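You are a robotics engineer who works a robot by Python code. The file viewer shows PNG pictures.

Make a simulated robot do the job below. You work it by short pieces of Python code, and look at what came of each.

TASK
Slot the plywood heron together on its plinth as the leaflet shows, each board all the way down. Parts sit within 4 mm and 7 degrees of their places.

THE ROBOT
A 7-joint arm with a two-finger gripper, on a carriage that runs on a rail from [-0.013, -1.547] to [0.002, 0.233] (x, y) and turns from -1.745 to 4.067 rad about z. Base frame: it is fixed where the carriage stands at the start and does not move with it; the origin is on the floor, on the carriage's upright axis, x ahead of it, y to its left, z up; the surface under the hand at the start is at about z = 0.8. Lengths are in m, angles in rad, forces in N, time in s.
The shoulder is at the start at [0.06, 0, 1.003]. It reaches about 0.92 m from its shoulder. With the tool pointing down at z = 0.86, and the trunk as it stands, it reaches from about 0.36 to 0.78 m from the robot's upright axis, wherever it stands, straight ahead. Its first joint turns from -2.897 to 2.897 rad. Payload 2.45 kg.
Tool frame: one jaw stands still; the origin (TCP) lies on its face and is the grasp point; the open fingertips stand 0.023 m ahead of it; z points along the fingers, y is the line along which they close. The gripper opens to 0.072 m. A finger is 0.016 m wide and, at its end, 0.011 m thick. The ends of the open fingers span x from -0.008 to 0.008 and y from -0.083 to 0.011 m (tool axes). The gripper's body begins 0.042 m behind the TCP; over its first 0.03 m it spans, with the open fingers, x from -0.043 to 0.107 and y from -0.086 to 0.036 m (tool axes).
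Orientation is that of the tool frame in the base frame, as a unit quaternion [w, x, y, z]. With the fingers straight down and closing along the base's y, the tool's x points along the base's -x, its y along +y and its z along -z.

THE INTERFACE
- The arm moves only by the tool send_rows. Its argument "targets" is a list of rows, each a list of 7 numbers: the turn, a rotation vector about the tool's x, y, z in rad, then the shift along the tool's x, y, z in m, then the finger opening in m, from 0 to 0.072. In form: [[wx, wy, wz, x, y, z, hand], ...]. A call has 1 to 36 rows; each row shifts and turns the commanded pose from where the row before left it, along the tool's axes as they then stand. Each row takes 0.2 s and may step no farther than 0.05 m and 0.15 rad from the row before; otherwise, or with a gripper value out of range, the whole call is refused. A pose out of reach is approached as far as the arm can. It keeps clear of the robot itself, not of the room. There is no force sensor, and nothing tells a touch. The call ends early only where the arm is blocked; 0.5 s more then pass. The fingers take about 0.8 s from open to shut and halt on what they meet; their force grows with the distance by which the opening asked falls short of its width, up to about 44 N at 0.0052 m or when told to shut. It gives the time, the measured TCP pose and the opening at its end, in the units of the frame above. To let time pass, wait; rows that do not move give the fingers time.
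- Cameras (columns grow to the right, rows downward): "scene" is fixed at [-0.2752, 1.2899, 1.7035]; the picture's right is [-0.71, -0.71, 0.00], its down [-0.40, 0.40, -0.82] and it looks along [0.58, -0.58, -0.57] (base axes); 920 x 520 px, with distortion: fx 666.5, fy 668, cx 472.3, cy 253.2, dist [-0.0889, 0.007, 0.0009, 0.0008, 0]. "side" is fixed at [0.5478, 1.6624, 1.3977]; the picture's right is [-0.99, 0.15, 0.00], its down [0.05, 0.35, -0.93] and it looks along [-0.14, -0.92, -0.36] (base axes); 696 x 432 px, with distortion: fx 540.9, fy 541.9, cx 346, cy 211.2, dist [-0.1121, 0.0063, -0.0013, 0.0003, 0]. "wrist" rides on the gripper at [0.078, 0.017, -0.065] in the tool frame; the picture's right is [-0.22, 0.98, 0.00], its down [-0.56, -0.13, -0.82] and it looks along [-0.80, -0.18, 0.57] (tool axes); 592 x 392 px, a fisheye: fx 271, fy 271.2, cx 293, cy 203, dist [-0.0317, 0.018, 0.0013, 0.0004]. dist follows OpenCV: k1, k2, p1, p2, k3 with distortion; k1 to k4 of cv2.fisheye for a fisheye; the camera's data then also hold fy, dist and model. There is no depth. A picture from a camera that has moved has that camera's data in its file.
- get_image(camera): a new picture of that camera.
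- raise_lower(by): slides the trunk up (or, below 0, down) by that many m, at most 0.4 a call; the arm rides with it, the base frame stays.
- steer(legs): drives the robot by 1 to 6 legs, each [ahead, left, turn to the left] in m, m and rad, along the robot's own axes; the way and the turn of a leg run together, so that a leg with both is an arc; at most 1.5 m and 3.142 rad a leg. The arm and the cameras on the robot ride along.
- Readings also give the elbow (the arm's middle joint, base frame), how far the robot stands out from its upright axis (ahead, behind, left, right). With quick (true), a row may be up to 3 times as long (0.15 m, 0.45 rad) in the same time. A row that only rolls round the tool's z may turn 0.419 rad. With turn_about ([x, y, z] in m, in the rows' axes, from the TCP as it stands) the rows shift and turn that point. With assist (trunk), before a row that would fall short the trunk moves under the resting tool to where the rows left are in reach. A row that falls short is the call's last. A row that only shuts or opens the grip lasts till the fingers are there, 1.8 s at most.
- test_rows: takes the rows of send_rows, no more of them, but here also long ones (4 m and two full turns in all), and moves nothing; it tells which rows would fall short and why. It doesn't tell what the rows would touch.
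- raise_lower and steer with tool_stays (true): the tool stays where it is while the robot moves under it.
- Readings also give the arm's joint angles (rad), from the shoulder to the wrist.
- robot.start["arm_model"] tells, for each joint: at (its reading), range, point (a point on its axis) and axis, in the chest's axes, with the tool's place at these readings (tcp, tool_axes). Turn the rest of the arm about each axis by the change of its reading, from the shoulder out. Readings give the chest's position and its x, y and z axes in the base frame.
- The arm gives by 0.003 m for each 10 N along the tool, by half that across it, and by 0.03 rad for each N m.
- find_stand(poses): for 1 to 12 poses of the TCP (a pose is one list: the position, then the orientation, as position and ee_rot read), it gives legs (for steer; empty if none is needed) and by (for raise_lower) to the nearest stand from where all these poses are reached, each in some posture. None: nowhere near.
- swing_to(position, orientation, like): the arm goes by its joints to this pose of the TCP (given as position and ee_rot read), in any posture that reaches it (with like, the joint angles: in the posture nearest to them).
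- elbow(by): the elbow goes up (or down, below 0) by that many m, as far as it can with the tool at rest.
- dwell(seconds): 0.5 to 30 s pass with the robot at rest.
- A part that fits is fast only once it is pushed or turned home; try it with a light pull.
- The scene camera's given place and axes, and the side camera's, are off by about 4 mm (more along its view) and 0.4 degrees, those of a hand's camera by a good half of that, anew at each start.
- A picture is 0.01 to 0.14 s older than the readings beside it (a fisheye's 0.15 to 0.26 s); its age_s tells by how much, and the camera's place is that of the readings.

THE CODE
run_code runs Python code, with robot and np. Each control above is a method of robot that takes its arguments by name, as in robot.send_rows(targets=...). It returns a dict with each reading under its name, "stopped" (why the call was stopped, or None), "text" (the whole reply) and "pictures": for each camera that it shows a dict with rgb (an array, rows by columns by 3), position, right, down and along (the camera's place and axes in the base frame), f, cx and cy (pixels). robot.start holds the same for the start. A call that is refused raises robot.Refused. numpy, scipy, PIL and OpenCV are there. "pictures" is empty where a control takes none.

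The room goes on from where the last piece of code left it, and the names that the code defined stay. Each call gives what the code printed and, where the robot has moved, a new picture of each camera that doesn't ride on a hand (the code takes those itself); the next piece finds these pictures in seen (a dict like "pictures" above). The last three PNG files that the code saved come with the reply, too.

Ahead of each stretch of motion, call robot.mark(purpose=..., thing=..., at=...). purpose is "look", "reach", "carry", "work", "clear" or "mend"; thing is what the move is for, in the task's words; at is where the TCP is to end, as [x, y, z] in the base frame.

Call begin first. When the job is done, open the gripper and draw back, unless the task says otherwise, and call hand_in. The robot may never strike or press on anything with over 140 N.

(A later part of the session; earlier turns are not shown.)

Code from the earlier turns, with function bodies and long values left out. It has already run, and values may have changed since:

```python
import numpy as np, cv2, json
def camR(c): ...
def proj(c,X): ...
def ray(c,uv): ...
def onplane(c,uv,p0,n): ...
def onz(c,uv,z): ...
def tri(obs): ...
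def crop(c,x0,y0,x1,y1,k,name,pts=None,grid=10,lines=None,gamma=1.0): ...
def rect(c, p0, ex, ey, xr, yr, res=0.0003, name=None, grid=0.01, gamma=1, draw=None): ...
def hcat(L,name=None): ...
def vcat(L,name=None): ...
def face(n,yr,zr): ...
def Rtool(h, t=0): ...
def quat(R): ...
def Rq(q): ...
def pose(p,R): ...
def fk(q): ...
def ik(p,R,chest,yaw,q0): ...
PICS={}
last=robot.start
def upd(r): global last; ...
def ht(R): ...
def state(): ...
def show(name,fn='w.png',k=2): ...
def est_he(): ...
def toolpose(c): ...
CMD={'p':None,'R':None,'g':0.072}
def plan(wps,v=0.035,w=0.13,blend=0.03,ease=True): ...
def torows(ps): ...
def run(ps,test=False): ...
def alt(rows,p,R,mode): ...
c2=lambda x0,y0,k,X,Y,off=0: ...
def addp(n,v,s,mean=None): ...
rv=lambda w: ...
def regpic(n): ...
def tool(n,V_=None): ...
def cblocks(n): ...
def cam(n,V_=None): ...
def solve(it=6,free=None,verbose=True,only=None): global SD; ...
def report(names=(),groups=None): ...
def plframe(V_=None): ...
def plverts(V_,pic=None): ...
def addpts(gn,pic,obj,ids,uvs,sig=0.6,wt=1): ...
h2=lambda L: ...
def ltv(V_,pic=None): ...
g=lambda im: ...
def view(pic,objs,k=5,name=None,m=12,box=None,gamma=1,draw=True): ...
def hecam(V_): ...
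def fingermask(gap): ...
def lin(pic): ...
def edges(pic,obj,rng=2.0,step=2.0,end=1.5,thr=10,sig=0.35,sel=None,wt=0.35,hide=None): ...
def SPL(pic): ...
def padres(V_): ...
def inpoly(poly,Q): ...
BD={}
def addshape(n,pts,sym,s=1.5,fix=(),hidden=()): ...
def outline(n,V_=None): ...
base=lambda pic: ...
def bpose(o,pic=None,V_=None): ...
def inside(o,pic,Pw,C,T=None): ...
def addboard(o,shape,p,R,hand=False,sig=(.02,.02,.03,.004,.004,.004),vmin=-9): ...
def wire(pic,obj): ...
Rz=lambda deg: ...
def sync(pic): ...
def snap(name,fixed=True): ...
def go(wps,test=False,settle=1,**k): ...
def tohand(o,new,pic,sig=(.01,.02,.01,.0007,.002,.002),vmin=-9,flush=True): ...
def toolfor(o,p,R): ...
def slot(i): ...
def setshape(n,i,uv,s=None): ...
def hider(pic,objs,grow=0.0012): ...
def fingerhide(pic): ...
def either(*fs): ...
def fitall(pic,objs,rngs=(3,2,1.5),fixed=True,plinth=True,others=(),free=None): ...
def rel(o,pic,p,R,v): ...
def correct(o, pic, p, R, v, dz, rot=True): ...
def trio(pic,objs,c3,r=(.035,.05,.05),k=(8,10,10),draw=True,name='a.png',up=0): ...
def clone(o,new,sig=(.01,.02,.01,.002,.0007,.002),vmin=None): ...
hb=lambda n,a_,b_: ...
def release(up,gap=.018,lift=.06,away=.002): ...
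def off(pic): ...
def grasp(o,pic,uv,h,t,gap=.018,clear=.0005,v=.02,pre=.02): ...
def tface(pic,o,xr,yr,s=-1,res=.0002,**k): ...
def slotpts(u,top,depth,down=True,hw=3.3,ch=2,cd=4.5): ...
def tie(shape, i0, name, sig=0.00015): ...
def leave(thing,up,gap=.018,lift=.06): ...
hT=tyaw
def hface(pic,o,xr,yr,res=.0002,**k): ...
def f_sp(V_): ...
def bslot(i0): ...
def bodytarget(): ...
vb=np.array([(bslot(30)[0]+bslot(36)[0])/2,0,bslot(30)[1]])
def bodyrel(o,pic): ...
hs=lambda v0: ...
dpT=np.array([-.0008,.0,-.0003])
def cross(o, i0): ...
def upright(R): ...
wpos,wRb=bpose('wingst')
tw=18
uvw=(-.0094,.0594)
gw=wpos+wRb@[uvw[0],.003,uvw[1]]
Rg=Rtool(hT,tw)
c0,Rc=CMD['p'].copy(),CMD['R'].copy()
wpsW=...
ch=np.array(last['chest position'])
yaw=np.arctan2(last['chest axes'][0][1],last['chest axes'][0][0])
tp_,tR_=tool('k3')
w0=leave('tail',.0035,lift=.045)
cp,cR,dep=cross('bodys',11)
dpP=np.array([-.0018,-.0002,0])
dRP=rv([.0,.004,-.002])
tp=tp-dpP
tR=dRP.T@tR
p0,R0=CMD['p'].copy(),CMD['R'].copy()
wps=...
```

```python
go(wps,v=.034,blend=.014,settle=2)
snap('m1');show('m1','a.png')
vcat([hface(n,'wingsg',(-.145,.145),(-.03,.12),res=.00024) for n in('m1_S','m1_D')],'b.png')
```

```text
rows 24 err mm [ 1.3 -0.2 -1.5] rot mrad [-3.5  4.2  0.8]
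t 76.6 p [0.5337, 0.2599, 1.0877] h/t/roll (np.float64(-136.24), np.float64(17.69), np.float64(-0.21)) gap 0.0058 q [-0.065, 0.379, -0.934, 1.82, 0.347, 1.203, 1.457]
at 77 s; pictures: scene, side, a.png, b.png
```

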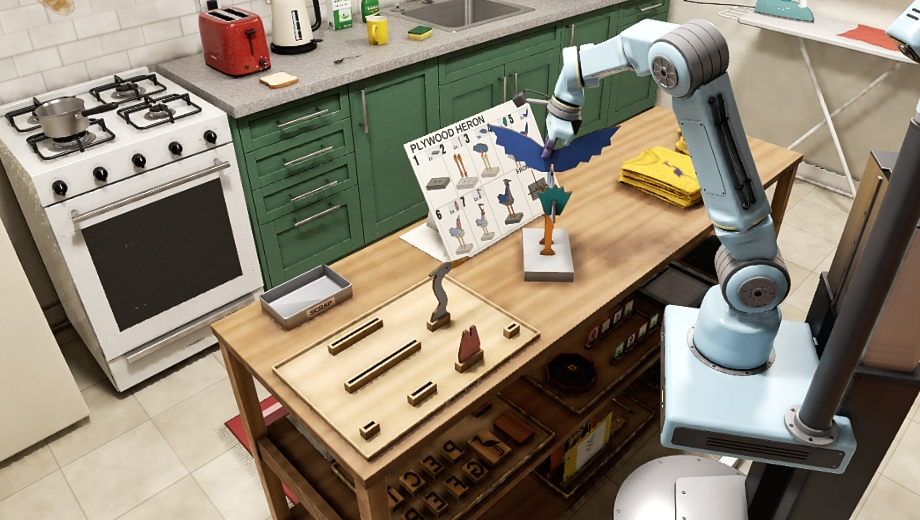

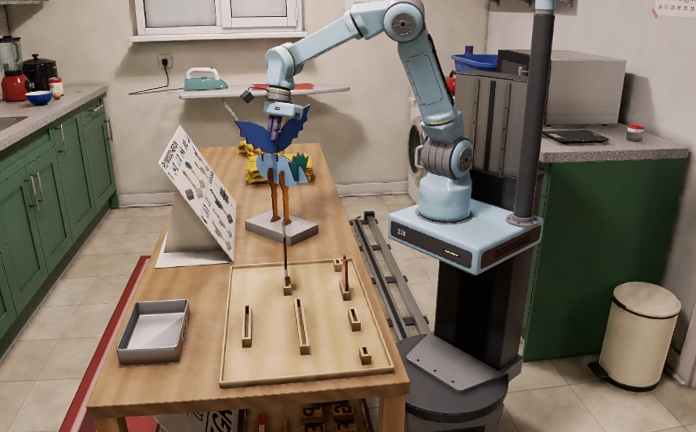

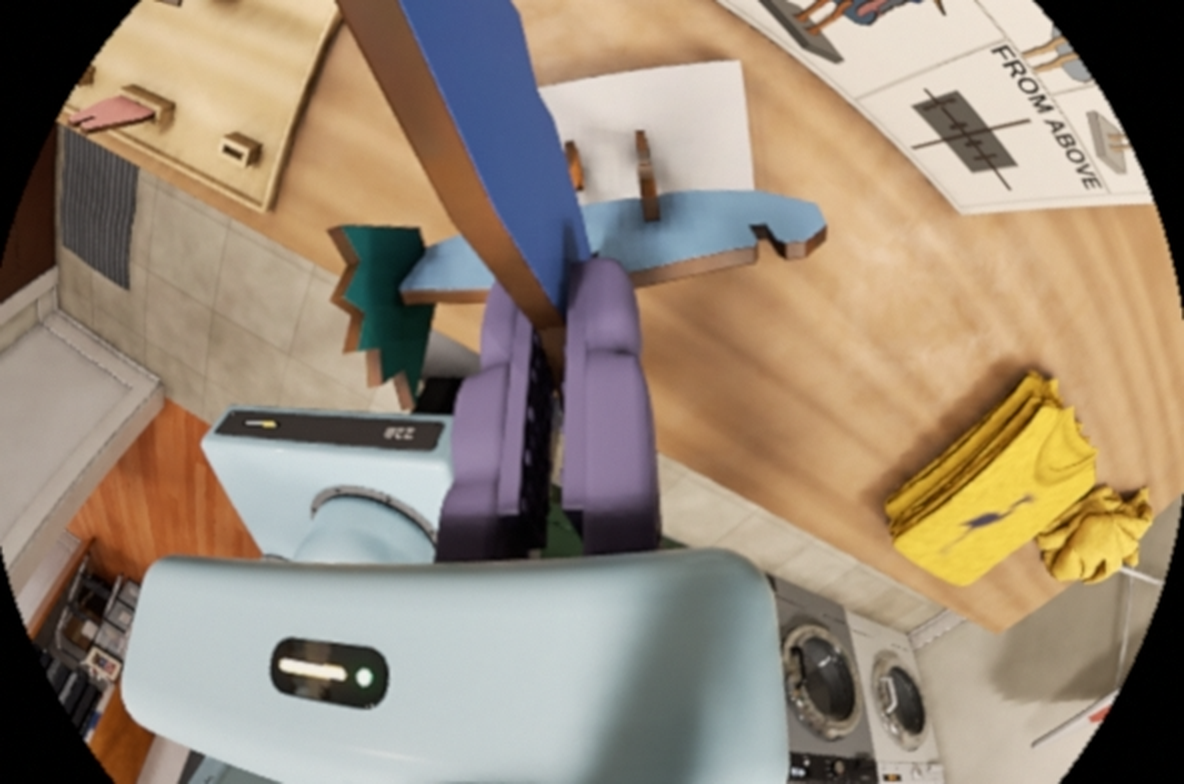

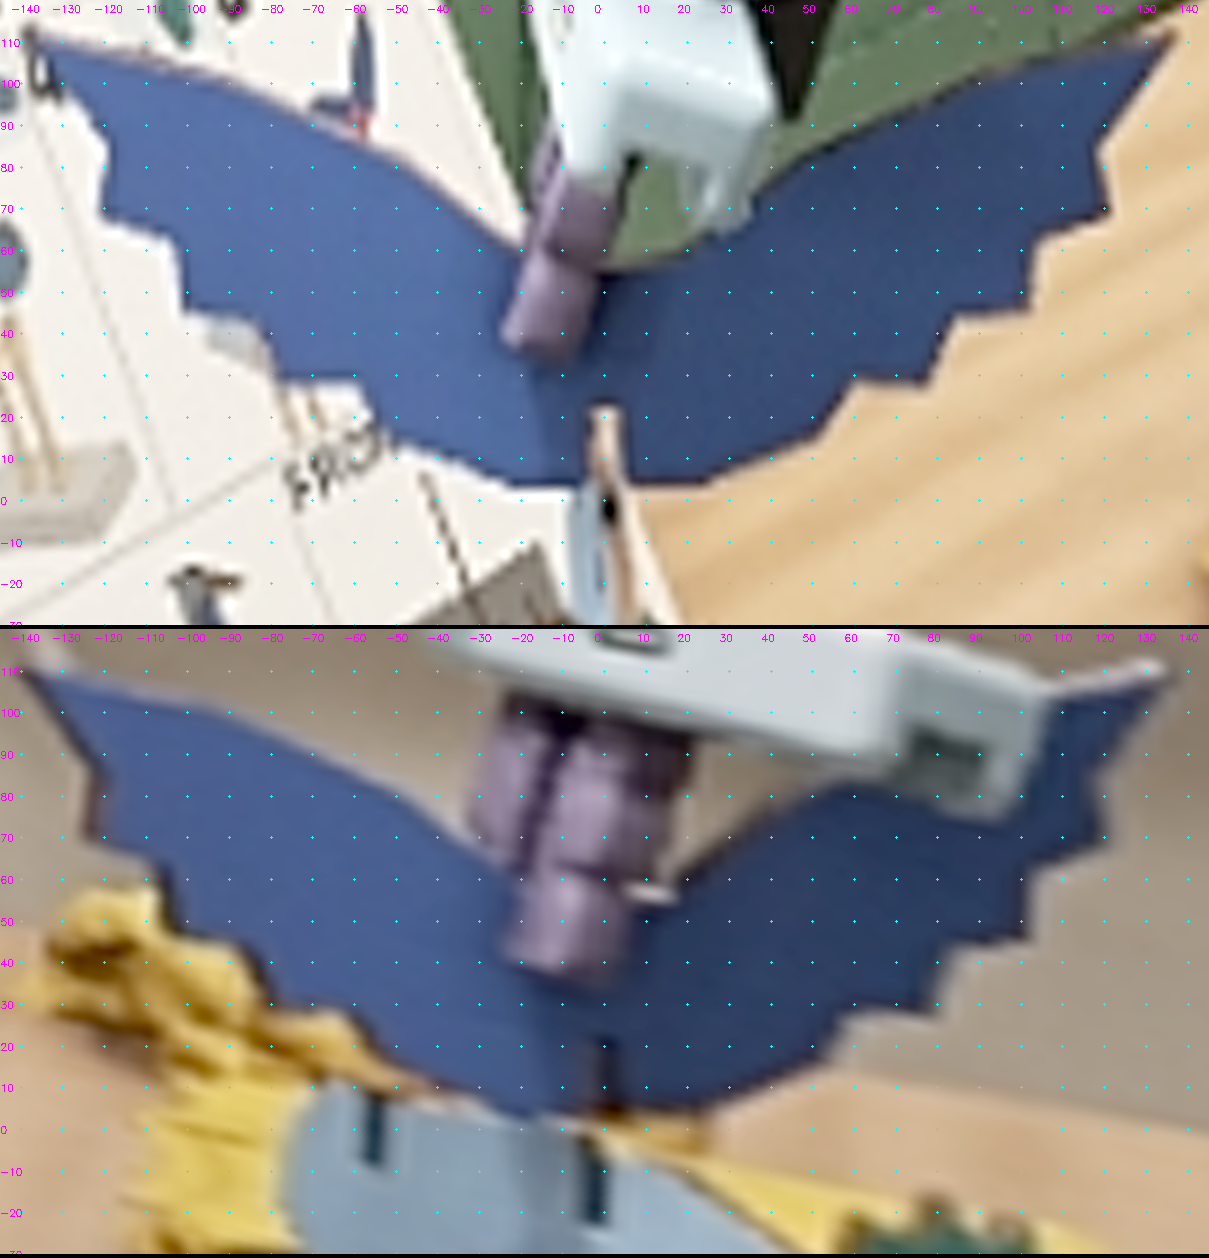

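```python
BD['wingsg']['vmin']=-9;setshape('wings',12,(52,14));setshape('wings',13,(22,2.5))
clone('bodys','bodyw',sig=(.02,.03,.02,.002,.0015,.001))
clone('leg1s','leg1w',sig=(.02,.02,.02,.002,.002,.001));clone('leg2s','leg2w',sig=(.02,.02,.02,.002,.002,.001))
cp,cR,dep=cross('bodys',2);addboard('tails','tail',cp-cR@[0,0,.0412],cR,sig=(.03,.03,.03,.002,.002,.002))
fitall('m1',['wingsg','bodyw','tails','leg1w','leg2w'],rngs=(5,3,2,1.5))
report(['b:wingsg','b:bodyw','b:tails','b:leg1w','b:leg2w','p:m1'],groups=lambda g:'m1' in g)
print((outline('wings')[12:17]*1000).round(1).tolist())
cp,cR,dep=cross('bodyw',11);print(cp,dep)
rel('wingsg','m1',cp,cR,[0,0,.002]);off('m1')
print('body');rel('bodyw',None,*bodytarget(),vb)
print('tail');rel('tails',None,*cross('bodyw',2)[:2],[0,0,.002])
vcat([trio('m1',['wingsg','bodyw'],cp,r=(.033,.05,.06),k=(4,10,10),draw=dr,name=None) for dr in(True,False)],'a.png')
view('m1',['tails','bodyw','leg1w'],4,'b.png')
```

```text
e:plinth:m1 36 med 0.08 rms 0.14; e:wingsg:m1 119 med 0.10 rms 0.24; e:bodyw:m1 278 med 0.17 rms 0.41; e:tails:m1 244 med 0.13 rms 0.22; e:leg1w:m1 70 med 0.29 rms 0.50; e:leg2w:m1 20 med 0.16 rms 0.43; e:plinth:m1_S 82 med 0.12 rms 0.15; e:wingsg:m1_S 207 med 0.15 rms 0.28; e:bodyw:m1_S 56 med 0.31 rms 0.41; e:tails:m1_S 85 med 0.22 rms 0.32; e:leg1w:m1_S 41 med 0.15 rms 0.30; e:leg2w:m1_S 62 med 0.12 rms 0.27; e:plinth:m1_D 67 med 0.06 rms 0.13; e:wingsg:m1_D 123 med 0.16 rms 0.26; e:bodyw:m1_D 89 med 0.13 rms 0.26; e:tails:m1_D 53 med 0.16 rms 0.23; e:leg1w:m1_D 67 med 0.16 rms 0.25; e:leg2w:m1_D 72 med 0.15 rms 0.20; 
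b:wingsg [ 3.97 -2.11 -4.85 -0.41 -0.14  0.19] +- [1.08 1.53 1.5  0.28 0.16 0.4 ]
b:bodyw [-0.22  2.26 -1.33 -0.2   0.23 -0.15] +- [1.77 3.82 1.6  0.28 0.3  0.37]
b:tails [ 4.37 -2.93 -7.33 -0.36  0.14 -0.17] +- [3.32 2.85 2.54 0.27 0.27 0.46]
b:leg1w [-1.1  -3.51 -4.5   0.3   0.33  0.36] +- [ 1.89  2.5  12.3   0.28  0.3   0.52]
b:leg2w [ 2.22  6.31 -1.09 -0.57 -0.36 -0.1 ] +- [ 5.28  4.21 13.16  0.44  0.75  0.53]
p:m1 [ 0.41  2.53 -0.53 -0.51  0.37  0.47] +- [0.86 0.82 0.96 0.23 0.26 0.26]
[[51.4, 14.3], [22.0, 2.6], [5.2, 2.4], [3.2, 6.5], [3.2, 22.0]]
[0.52122622 0.25577314 1.02429919] 0.02113958125341464
point off (along, across, up) mm [-1.33  1.3   5.28] turn mrad [ 0.3 -5.6  6.1]
true-cmd [ 0.26 -0.03 -1.76] [-3.2  6.7  0.6]
body
point off (along, across, up) mm [ -0.25   0.46 -42.53] turn mrad [1.5 2.1 9.8]
tail
point off (along, across, up) mm [  0.29  -0.14 -39.3 ] turn mrad [ 6.6 -2.7 -6. ]
at 77 s; pictures: a.png, b.png
```

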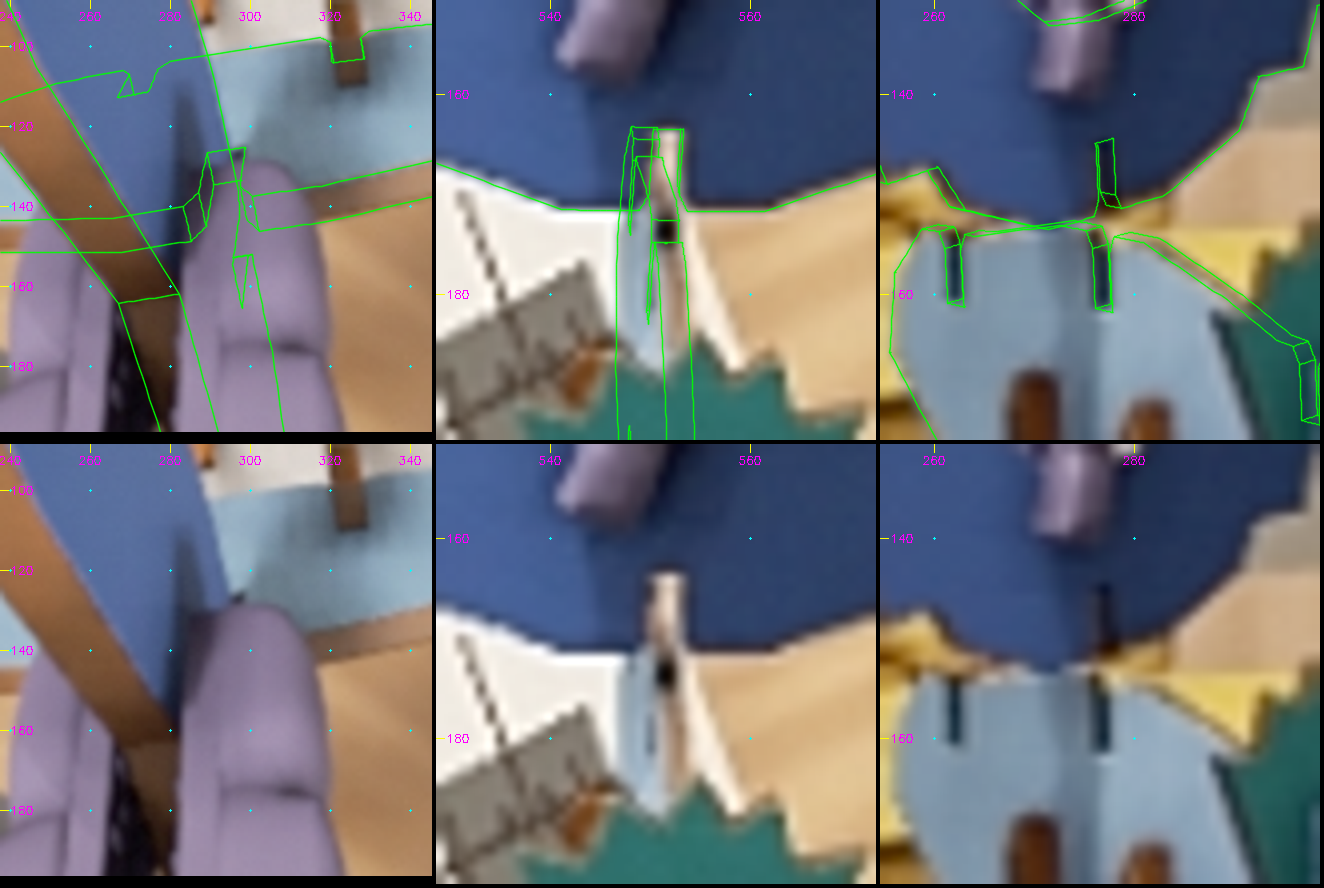

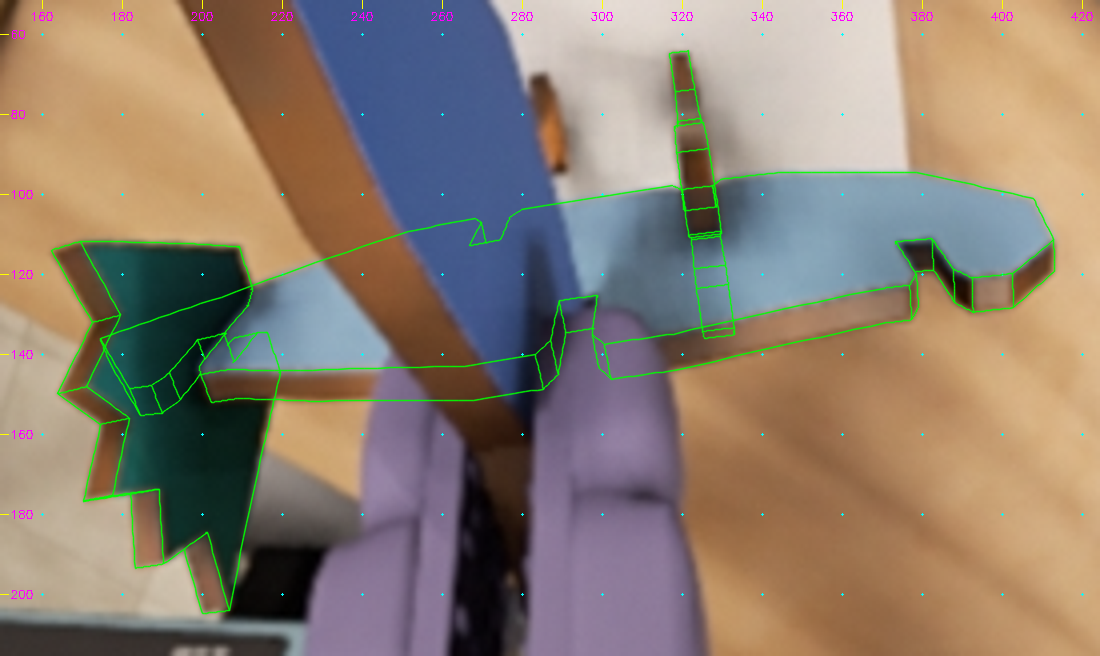

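```python
ph,Rh=bpose('wingsg')
print('finger edge in wing frame',((np.array([[-.008,0,.023],[-.008,0,.014],[-.008,0,.005],[-.043,0,-.042]])-ph)@Rh*1000).round(1).tolist())
tp,tR=correct('wingsg','m1',cp,cR,[0,0,.002],-.029,rot=False)
go([(tp+[0,0,.027],tR),(tp,tR)],v=.007,blend=.002,settle=1)
snap('m2');clone('wingsg','wingsh');clone('bodyw','bodyw2',sig=(.01,.01,.01,.001,.001,.001))
fitall('m2',['wingsh','bodyw2'],others=['leg1w','leg2w','tails'],rngs=(3,2,1.5))
report(['b:wingsh','b:bodyw2','p:m2'],groups=lambda g:'m2' in g)
cp,cR,dep=cross('bodyw2',11)
rel('wingsh','m2',cp,cR,[0,0,.002]);off('m2')
vcat([trio('m2',['wingsh','bodyw2'],cp,r=(.033,.05,.06),k=(4,10,10),draw=dr,name=None) for dr in(True,False)],'a.png')
```

```text
finger edge in wing frame [[-9.1, 3.2, 35.6], [-6.4, 3.3, 44.2], [-3.6, 3.3, 52.7], [44.1, 3.7, 86.8]]
rows 8 err mm [-0.2  0.2 -0.8] rot mrad [-3.8  4.   2.6]
t 78.3 p [0.5303, 0.2603, 1.0542] h/t/roll (np.float64(-136.13), np.float64(17.68), np.float64(-0.2)) gap 0.0058 q [-0.045, 0.41, -0.908, 1.892, 0.436, 1.114, 1.414]
e:plinth:m2 36 med 0.12 rms 0.16; e:wingsh:m2 120 med 0.07 rms 0.11; e:bodyw2:m2 333 med 0.16 rms 0.38; e:plinth:m2_S 82 med 0.12 rms 0.16; e:wingsh:m2_S 172 med 0.11 rms 0.25; e:bodyw2:m2_S 43 med 0.32 rms 0.39; e:plinth:m2_D 67 med 0.07 rms 0.14; e:wingsh:m2_D 100 med 0.19 rms 0.28; e:bodyw2:m2_D 62 med 0.22 rms 0.31; 
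b:wingsh [-2.11 -0.02  2.65  0.07  0.13 -0.38] +- [1.25 1.82 1.59 0.3  0.16 0.42]
b:bodyw2 [ 2.04 -6.18 -1.35 -0.42  0.35 -0.41] +- [1.8  3.05 1.58 0.26 0.28 0.38]
p:m2 [ 0.72  1.34 -0.54 -0.39  0.12  0.29] +- [0.94 0.92 1.02 0.23 0.26 0.29]
point off (along, across, up) mm [  0.32  -0.23 -27.63] turn mrad [-6.3 -6.  10.7]
true-cmd [-1.07  0.65 -1.17] [-3.3  4.3  1.3]
at 78 s; pictures: scene, side, a.png
```

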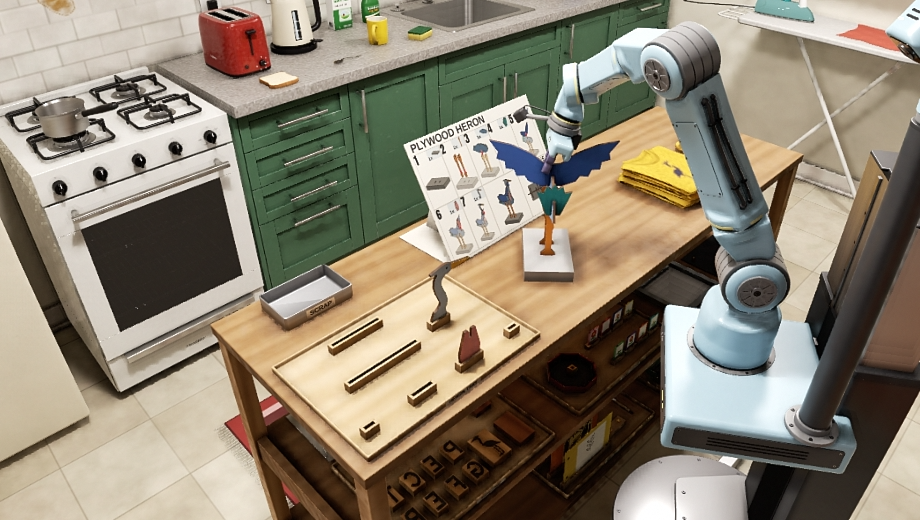

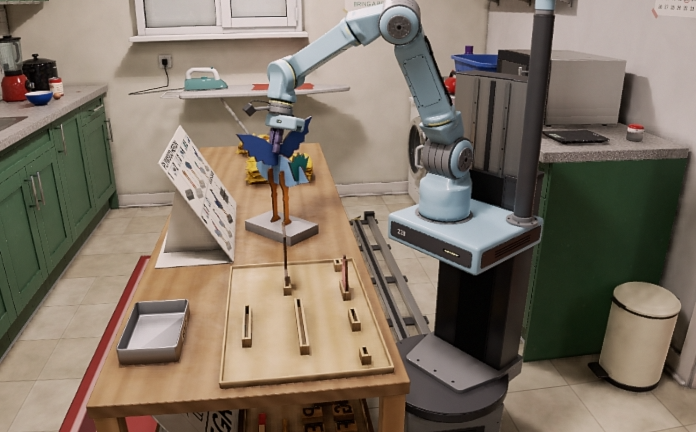

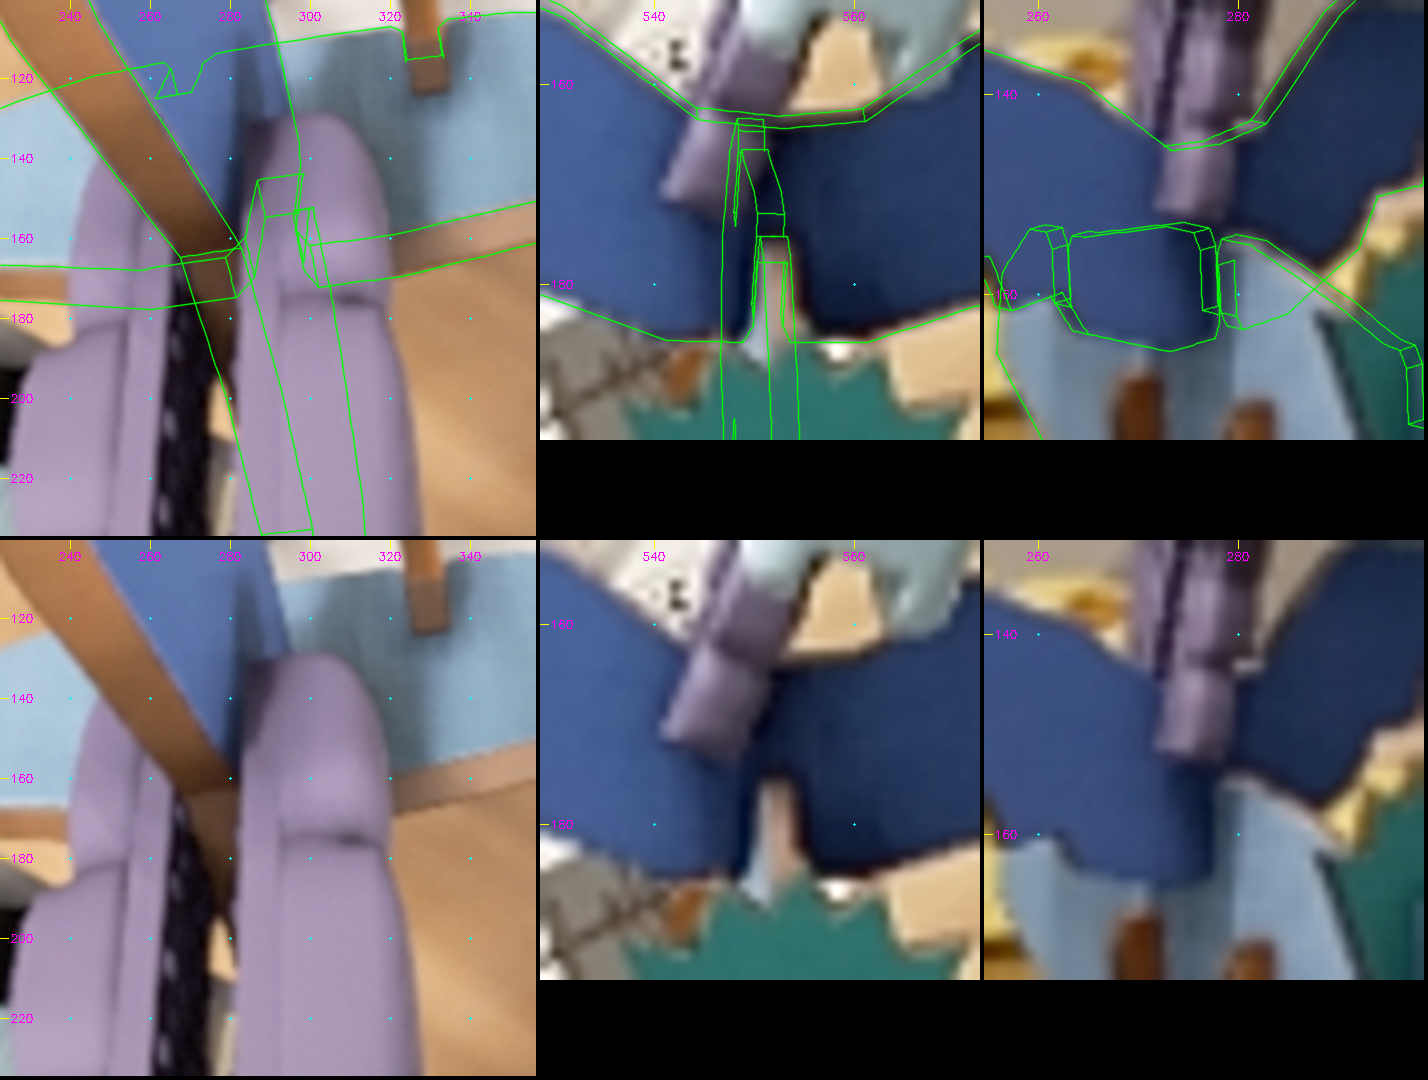

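```python
robot.mark(purpose='work',thing='wings',at=[float(v) for v in tool('m2')[0]-[0,0,.0128]])
go([(CMD['p']+[0,0,-.0158],CMD['R'])],v=.005,settle=2)
snap('m3');clone('wingsh','wingsp');clone('bodyw2','bodyw3',sig=(.02,.02,.01,.0015,.0015,.001))
fitall('m3',['wingsp','bodyw3'],others=['leg1w','leg2w','tails'],rngs=(3,2,1.5))
report(['b:wingsp','b:bodyw3','p:m3'],groups=lambda g:'m3' in g)
cp,cR,dep=cross('bodyw3',11)
rel('wingsp','m3',cp,cR,[0,0,.002]);off('m3');rel('bodyw3',None,*bodytarget(),vb)
vcat([trio('m3',['wingsp','bodyw3'],cp,r=(.033,.05,.06),k=(4,10,10),draw=dr,name=None) for dr in(True,False)],'a.png')
```

```text
rows 7 err mm [0.1 0.2 1.1] rot mrad [-3.5  4.2  0.8]
t 79.8 p [0.5306, 0.2603, 1.0403] h/t/roll (np.float64(-136.24), np.float64(17.69), np.float64(-0.21)) gap 0.0058 q [-0.03, 0.428, -0.892, 1.913, 0.476, 1.082, 1.391]
e:plinth:m3 37 med 0.12 rms 0.15; e:wingsp:m3 119 med 0.08 rms 0.14; e:bodyw3:m3 353 med 0.16 rms 0.35; e:plinth:m3_S 82 med 0.13 rms 0.16; e:wingsp:m3_S 157 med 0.11 rms 0.22; e:bodyw3:m3_S 36 med 0.33 rms 0.38; e:plinth:m3_D 67 med 0.08 rms 0.13; e:wingsp:m3_D 93 med 0.20 rms 0.28; e:bodyw3:m3_D 61 med 0.22 rms 0.36; 
b:wingsp [-0.22 -0.27  0.36 -0.11 -0.04  0.03] +- [1.25 1.83 1.58 0.29 0.15 0.42]
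b:bodyw3 [ 0.07  1.57 -0.89  0.25 -0.68  0.06] +- [1.81 2.91 1.58 0.26 0.28 0.37]
p:m3 [ 0.53  0.27 -0.07 -0.32  0.22  0.19] +- [0.95 0.93 1.02 0.23 0.26 0.29]
point off (along, across, up) mm [  0.44  -0.28 -41.23] turn mrad [-4.9 -5.8  9.8]
true-cmd [-0.71 -0.17  1.16] [-2.9  4.  -0.8]
point off (along, across, up) mm [ -0.19   0.1  -42.87] turn mrad [ 3.6 -2.5  7.6]
at 80 s; pictures: scene, side, a.png
```

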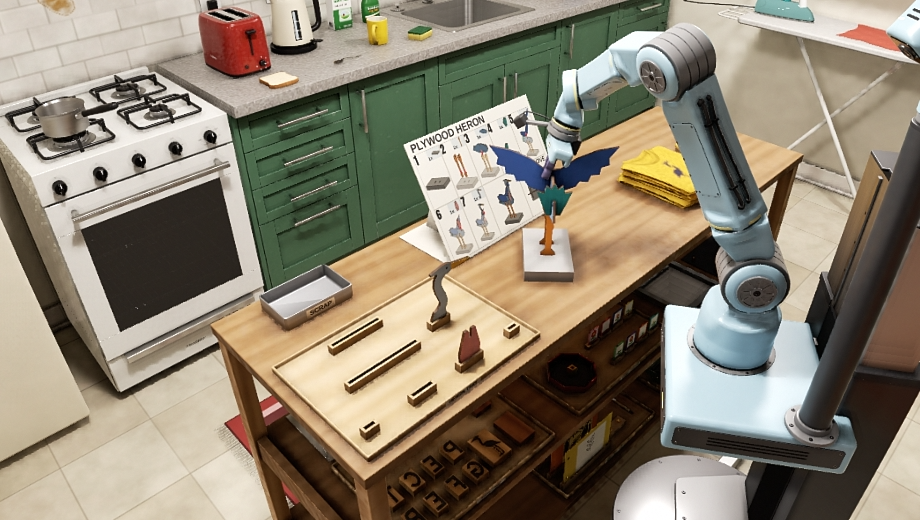

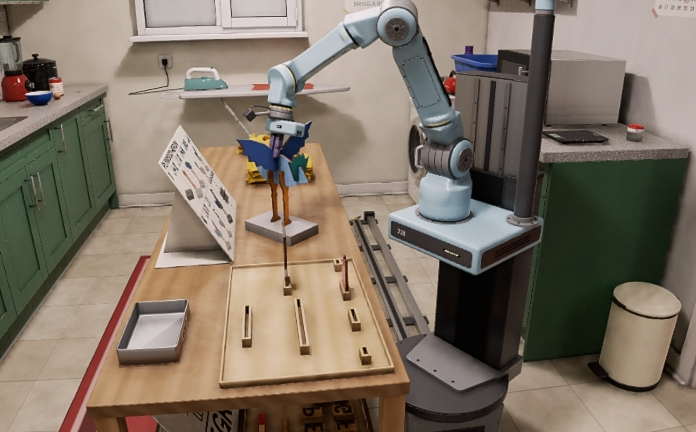

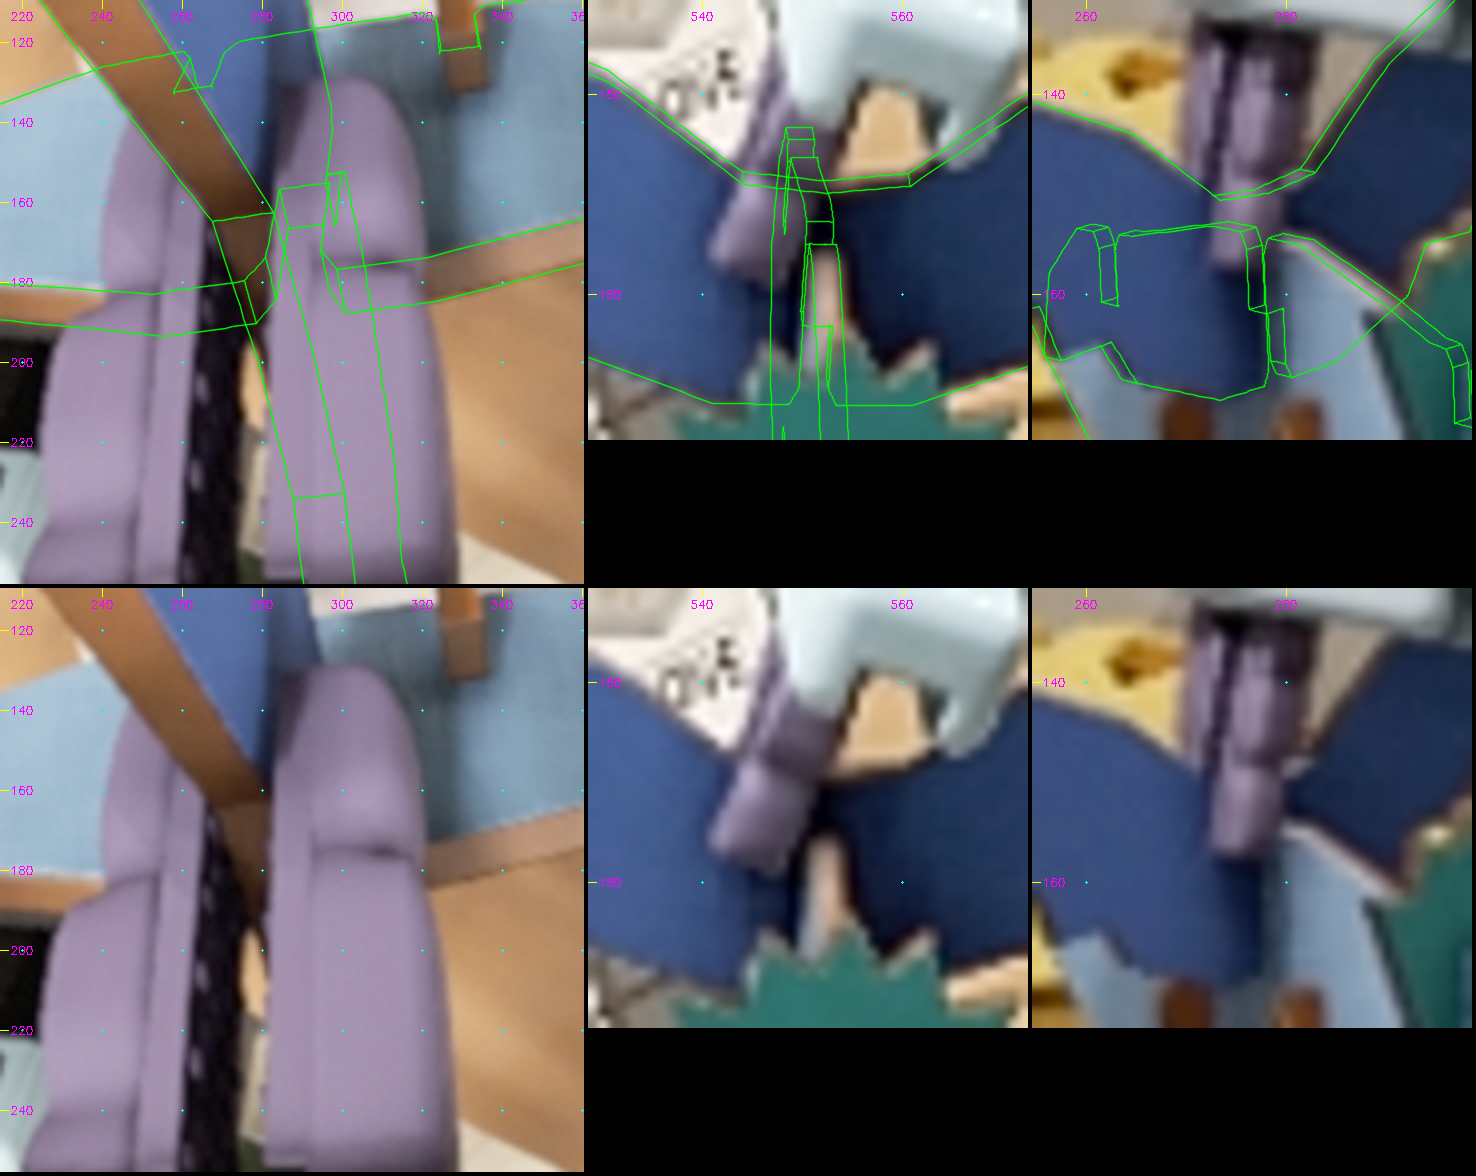

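```python
p,R=bpose('wingsp','m3');addboard('wingss','wings',p,R,sig=(.03,.03,.02,.002,.002,.001))
bpos_,bRb=bpose('breastt');uvb=(.003,.080);gbr=bpos_+bRb@[uvb[0],.003,uvb[1]]
w0=leave('wings',.0023,gap=.016,lift=.06)
robot.mark(purpose='reach',thing='breast',at=[float(v) for v in gbr])
Rg=Rtool(hT,15);dpT=np.array([-.0007,.0002,0])
wps=w0+[(np.array([.47,.38,1.11]),Rtool(-125,17),.022),(gbr+[.006,-.035,.10]-dpT,Rg,.022),(gbr+[.004,0,.045]-dpT,Rg,.022)]
go(wps,v=.04,blend=.018,settle=1)
snap('p6')
for rg in(4,2.5,1.5):
    edges('p6','breastt',rng=rg,step=1.5,end=1.2);edges('p6','neckt',rng=rg,step=1.5,end=1.2);solve(2)
report(['b:breastt','p:p6'],groups=lambda g:'p6' in g);print(bpose('breastt')[0]);off('p6')
hcat([view('p6',['breastt'],6,m=6,gamma=.7),view('p6',['neckt'],4,m=6,gamma=.7)],'b.png');show('p6','a.png')
```

```text
rows 2 err mm [ 0.9  0.5 -2.1] rot mrad [ 2.9  0.4 -2.6]
t 80.5 p [0.5314, 0.2606, 1.0394] h/t/roll (np.float64(-136.43), np.float64(18.1), np.float64(-0.33)) gap 0.0158 q [-0.026, 0.428, -0.888, 1.916, 0.487, 1.077, 1.386]
rows 17 err mm [-0.6 -0.6 -0.2] rot mrad [ 0.6  6.6 -2.3]
t 84.2 p [0.4029, 0.6307, 0.927] h/t/roll (np.float64(-89.79), np.float64(15.03), np.float64(-0.38)) gap 0.0219 q [-0.56, 0.602, -0.518, 1.913, 0.62, 0.803, 1.408]
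e:breastt:p6 121 med 0.18 rms 0.26; e:neckt:p6 455 med 0.24 rms 0.46; 
b:breastt [ 0.91  0.2  -2.95  0.74 -1.47 -0.88] +- [2.31 0.98 2.62 0.26 0.26 0.52]
p:p6 [-0.28  0.44  0.58  0.5  -0.13 -0.16] +- [1.04 1.02 0.97 0.19 0.22 0.22]
[0.39586186 0.63453239 0.80212108]
true-cmd [-0.3  -0.54 -0.4 ] [ 0.7  6.6 -1.6]
at 84 s; pictures: scene, side, b.png, a.png
```

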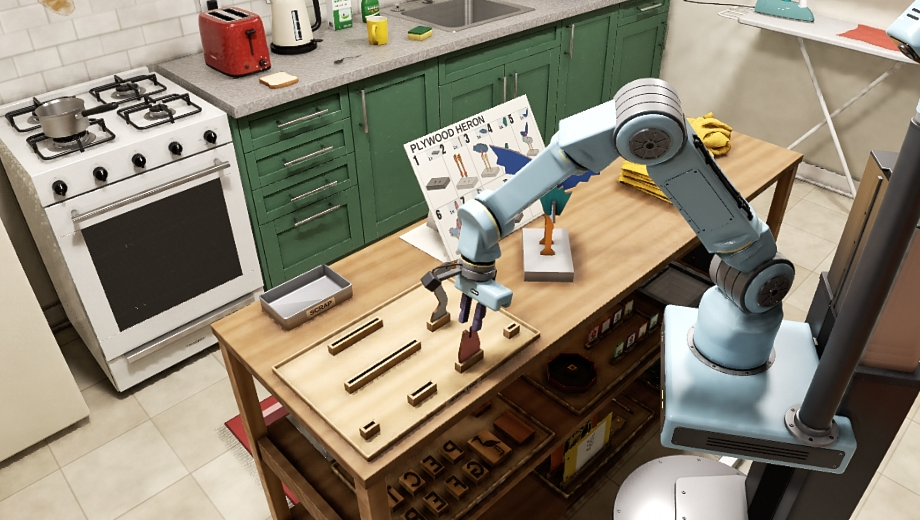

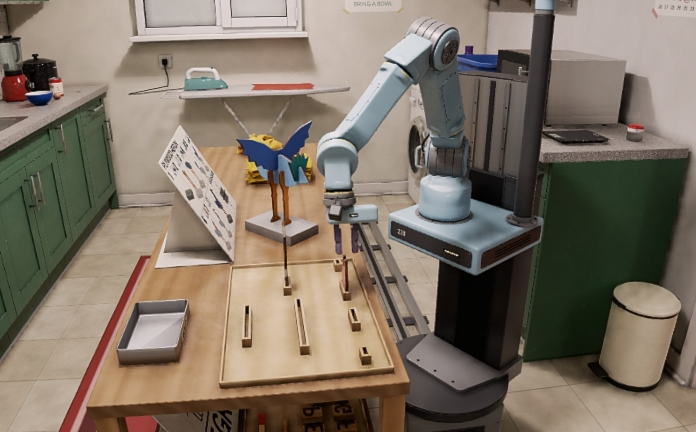

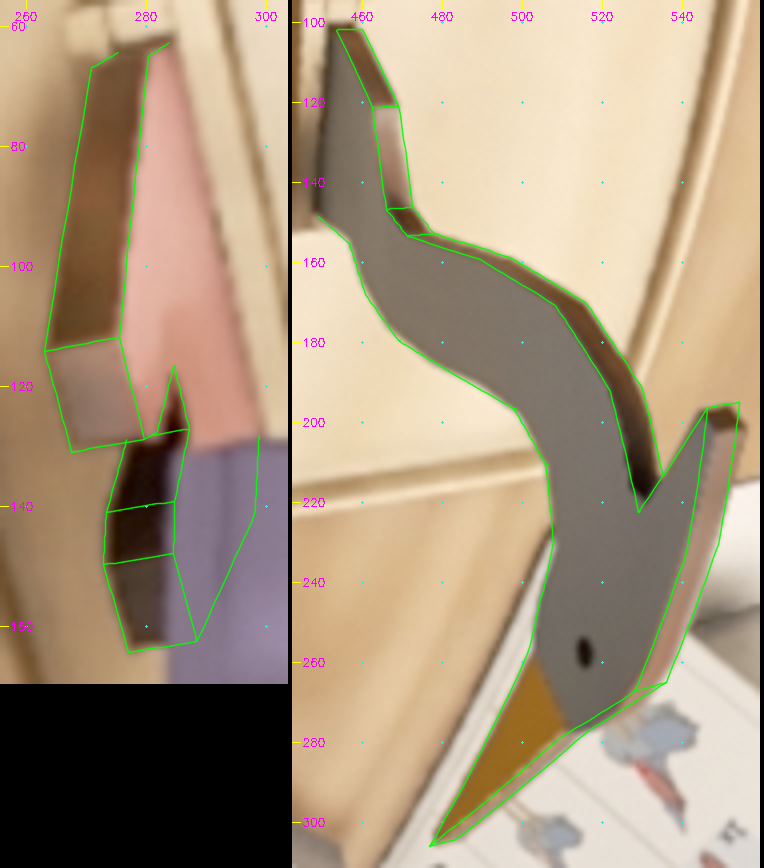

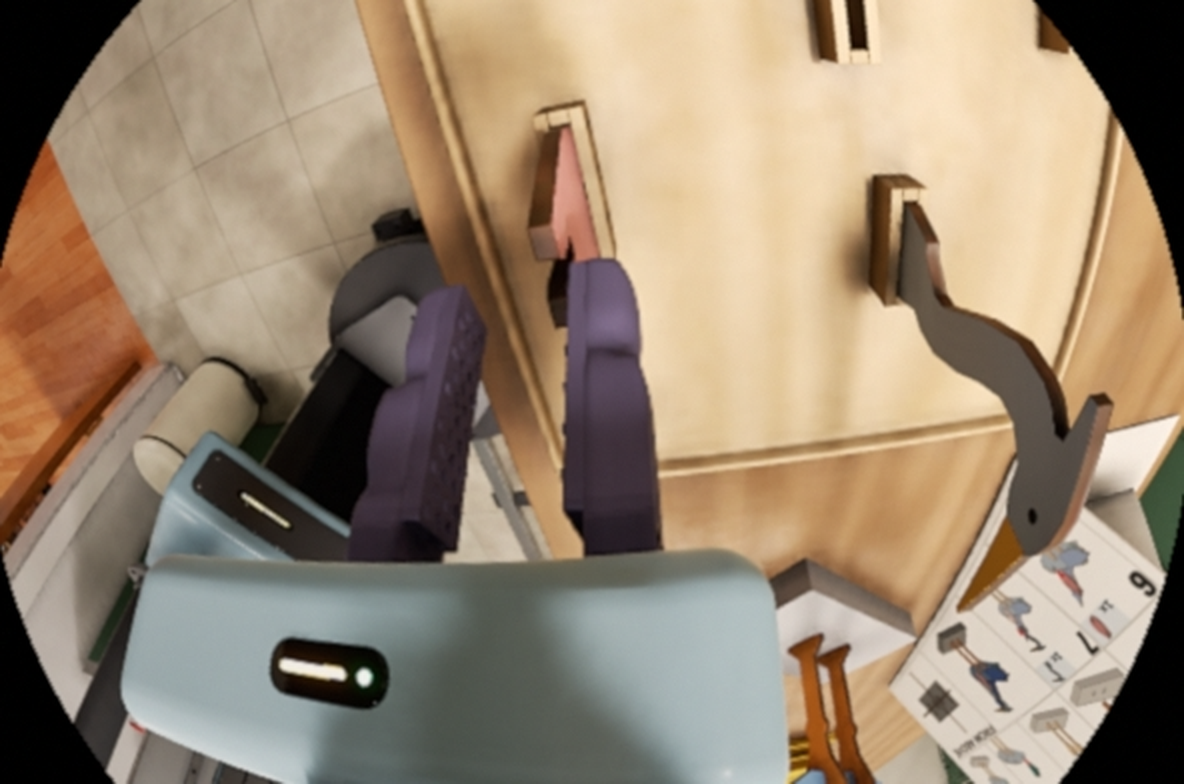

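```python
grasp('breastt','p6',uvb,hT,15,pre=.018)
snap('g6')
tohand('breastt','breastg','g6',vmin=.024,sig=(.01,.01,.01,.0007,.0012,.0012))
fitall('g6',['breastg'],plinth=False,fixed=False)
report(['b:breastg'],groups=lambda g:'g6' in g);off('g6')
cp,cR,dep=cross('bodyw',19);print(cp,dep)
dpP=np.array([-.001,-.0002,-.0008]);dRP=rv([-.001,.004,-.001])
tp,tR=toolfor('breastg',cp+[0,0,.006-.002],upright(cR));tp=tp-dpP;tR=dRP.T@tR
p0,R0=CMD['p'].copy(),CMD['R'].copy()
robot.mark(purpose='carry',thing='breast',at=[float(v) for v in tp+dpP-[0,0,.046]])
wps=[(p0+[0,0,.06],R0),(p0+[.02,-.08,.2],Rtool(-98,15)),(np.array([.475,.39,1.175]),Rtool(-122,15)),(tp+[0,0,.08],tR),(tp,tR)]
go(wps,v=.036,blend=.016,settle=2)
snap('n1');show('n1','a.png')
hcat([hface(n,'breastg',(-.045,.045),(-.02,.1),res=.0002) for n in('n1','n1_S','n1_D')],'b.png')
```

```text
true-cmd [-0.3  -0.54 -0.4 ] [ 0.7  6.6 -1.6]
rows 6 err mm [-2.   0.5  0.1] rot mrad [ 4.2  4.4 -2.2]
t 86.3 p [0.3976, 0.6326, 0.8826] h/t/roll (np.float64(-89.69), np.float64(15.19), np.float64(0.12)) gap 0.0061 q [-0.518, 0.667, -0.447, 1.953, 0.759, 0.682, 1.333]
e:breastg:g6 38 med 0.15 rms 0.22; 
b:breastg [ 0.3  -0.54  2.34  0.3  -0.22  0.07] +- [5.14 8.88 8.71 0.61 0.44 0.95]
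true-cmd [-1.67  0.46 -0.71] [ 3.4  3.6 -2.5]
[0.56094145 0.21351263 1.01552109] 0.020490631955070407
rows 24 err mm [-0.6  0.3 -1.4] rot mrad [-4.1  4.6 -4.4]
t 91.2 p [0.5618, 0.21, 1.0986] h/t/roll (np.float64(-137.18), np.float64(15.02), np.float64(0.09)) gap 0.0061 q [0.065, 0.485, -0.965, 1.658, 0.305, 1.377, 1.339]
at 91 s; pictures: scene, side, a.png, b.png
```

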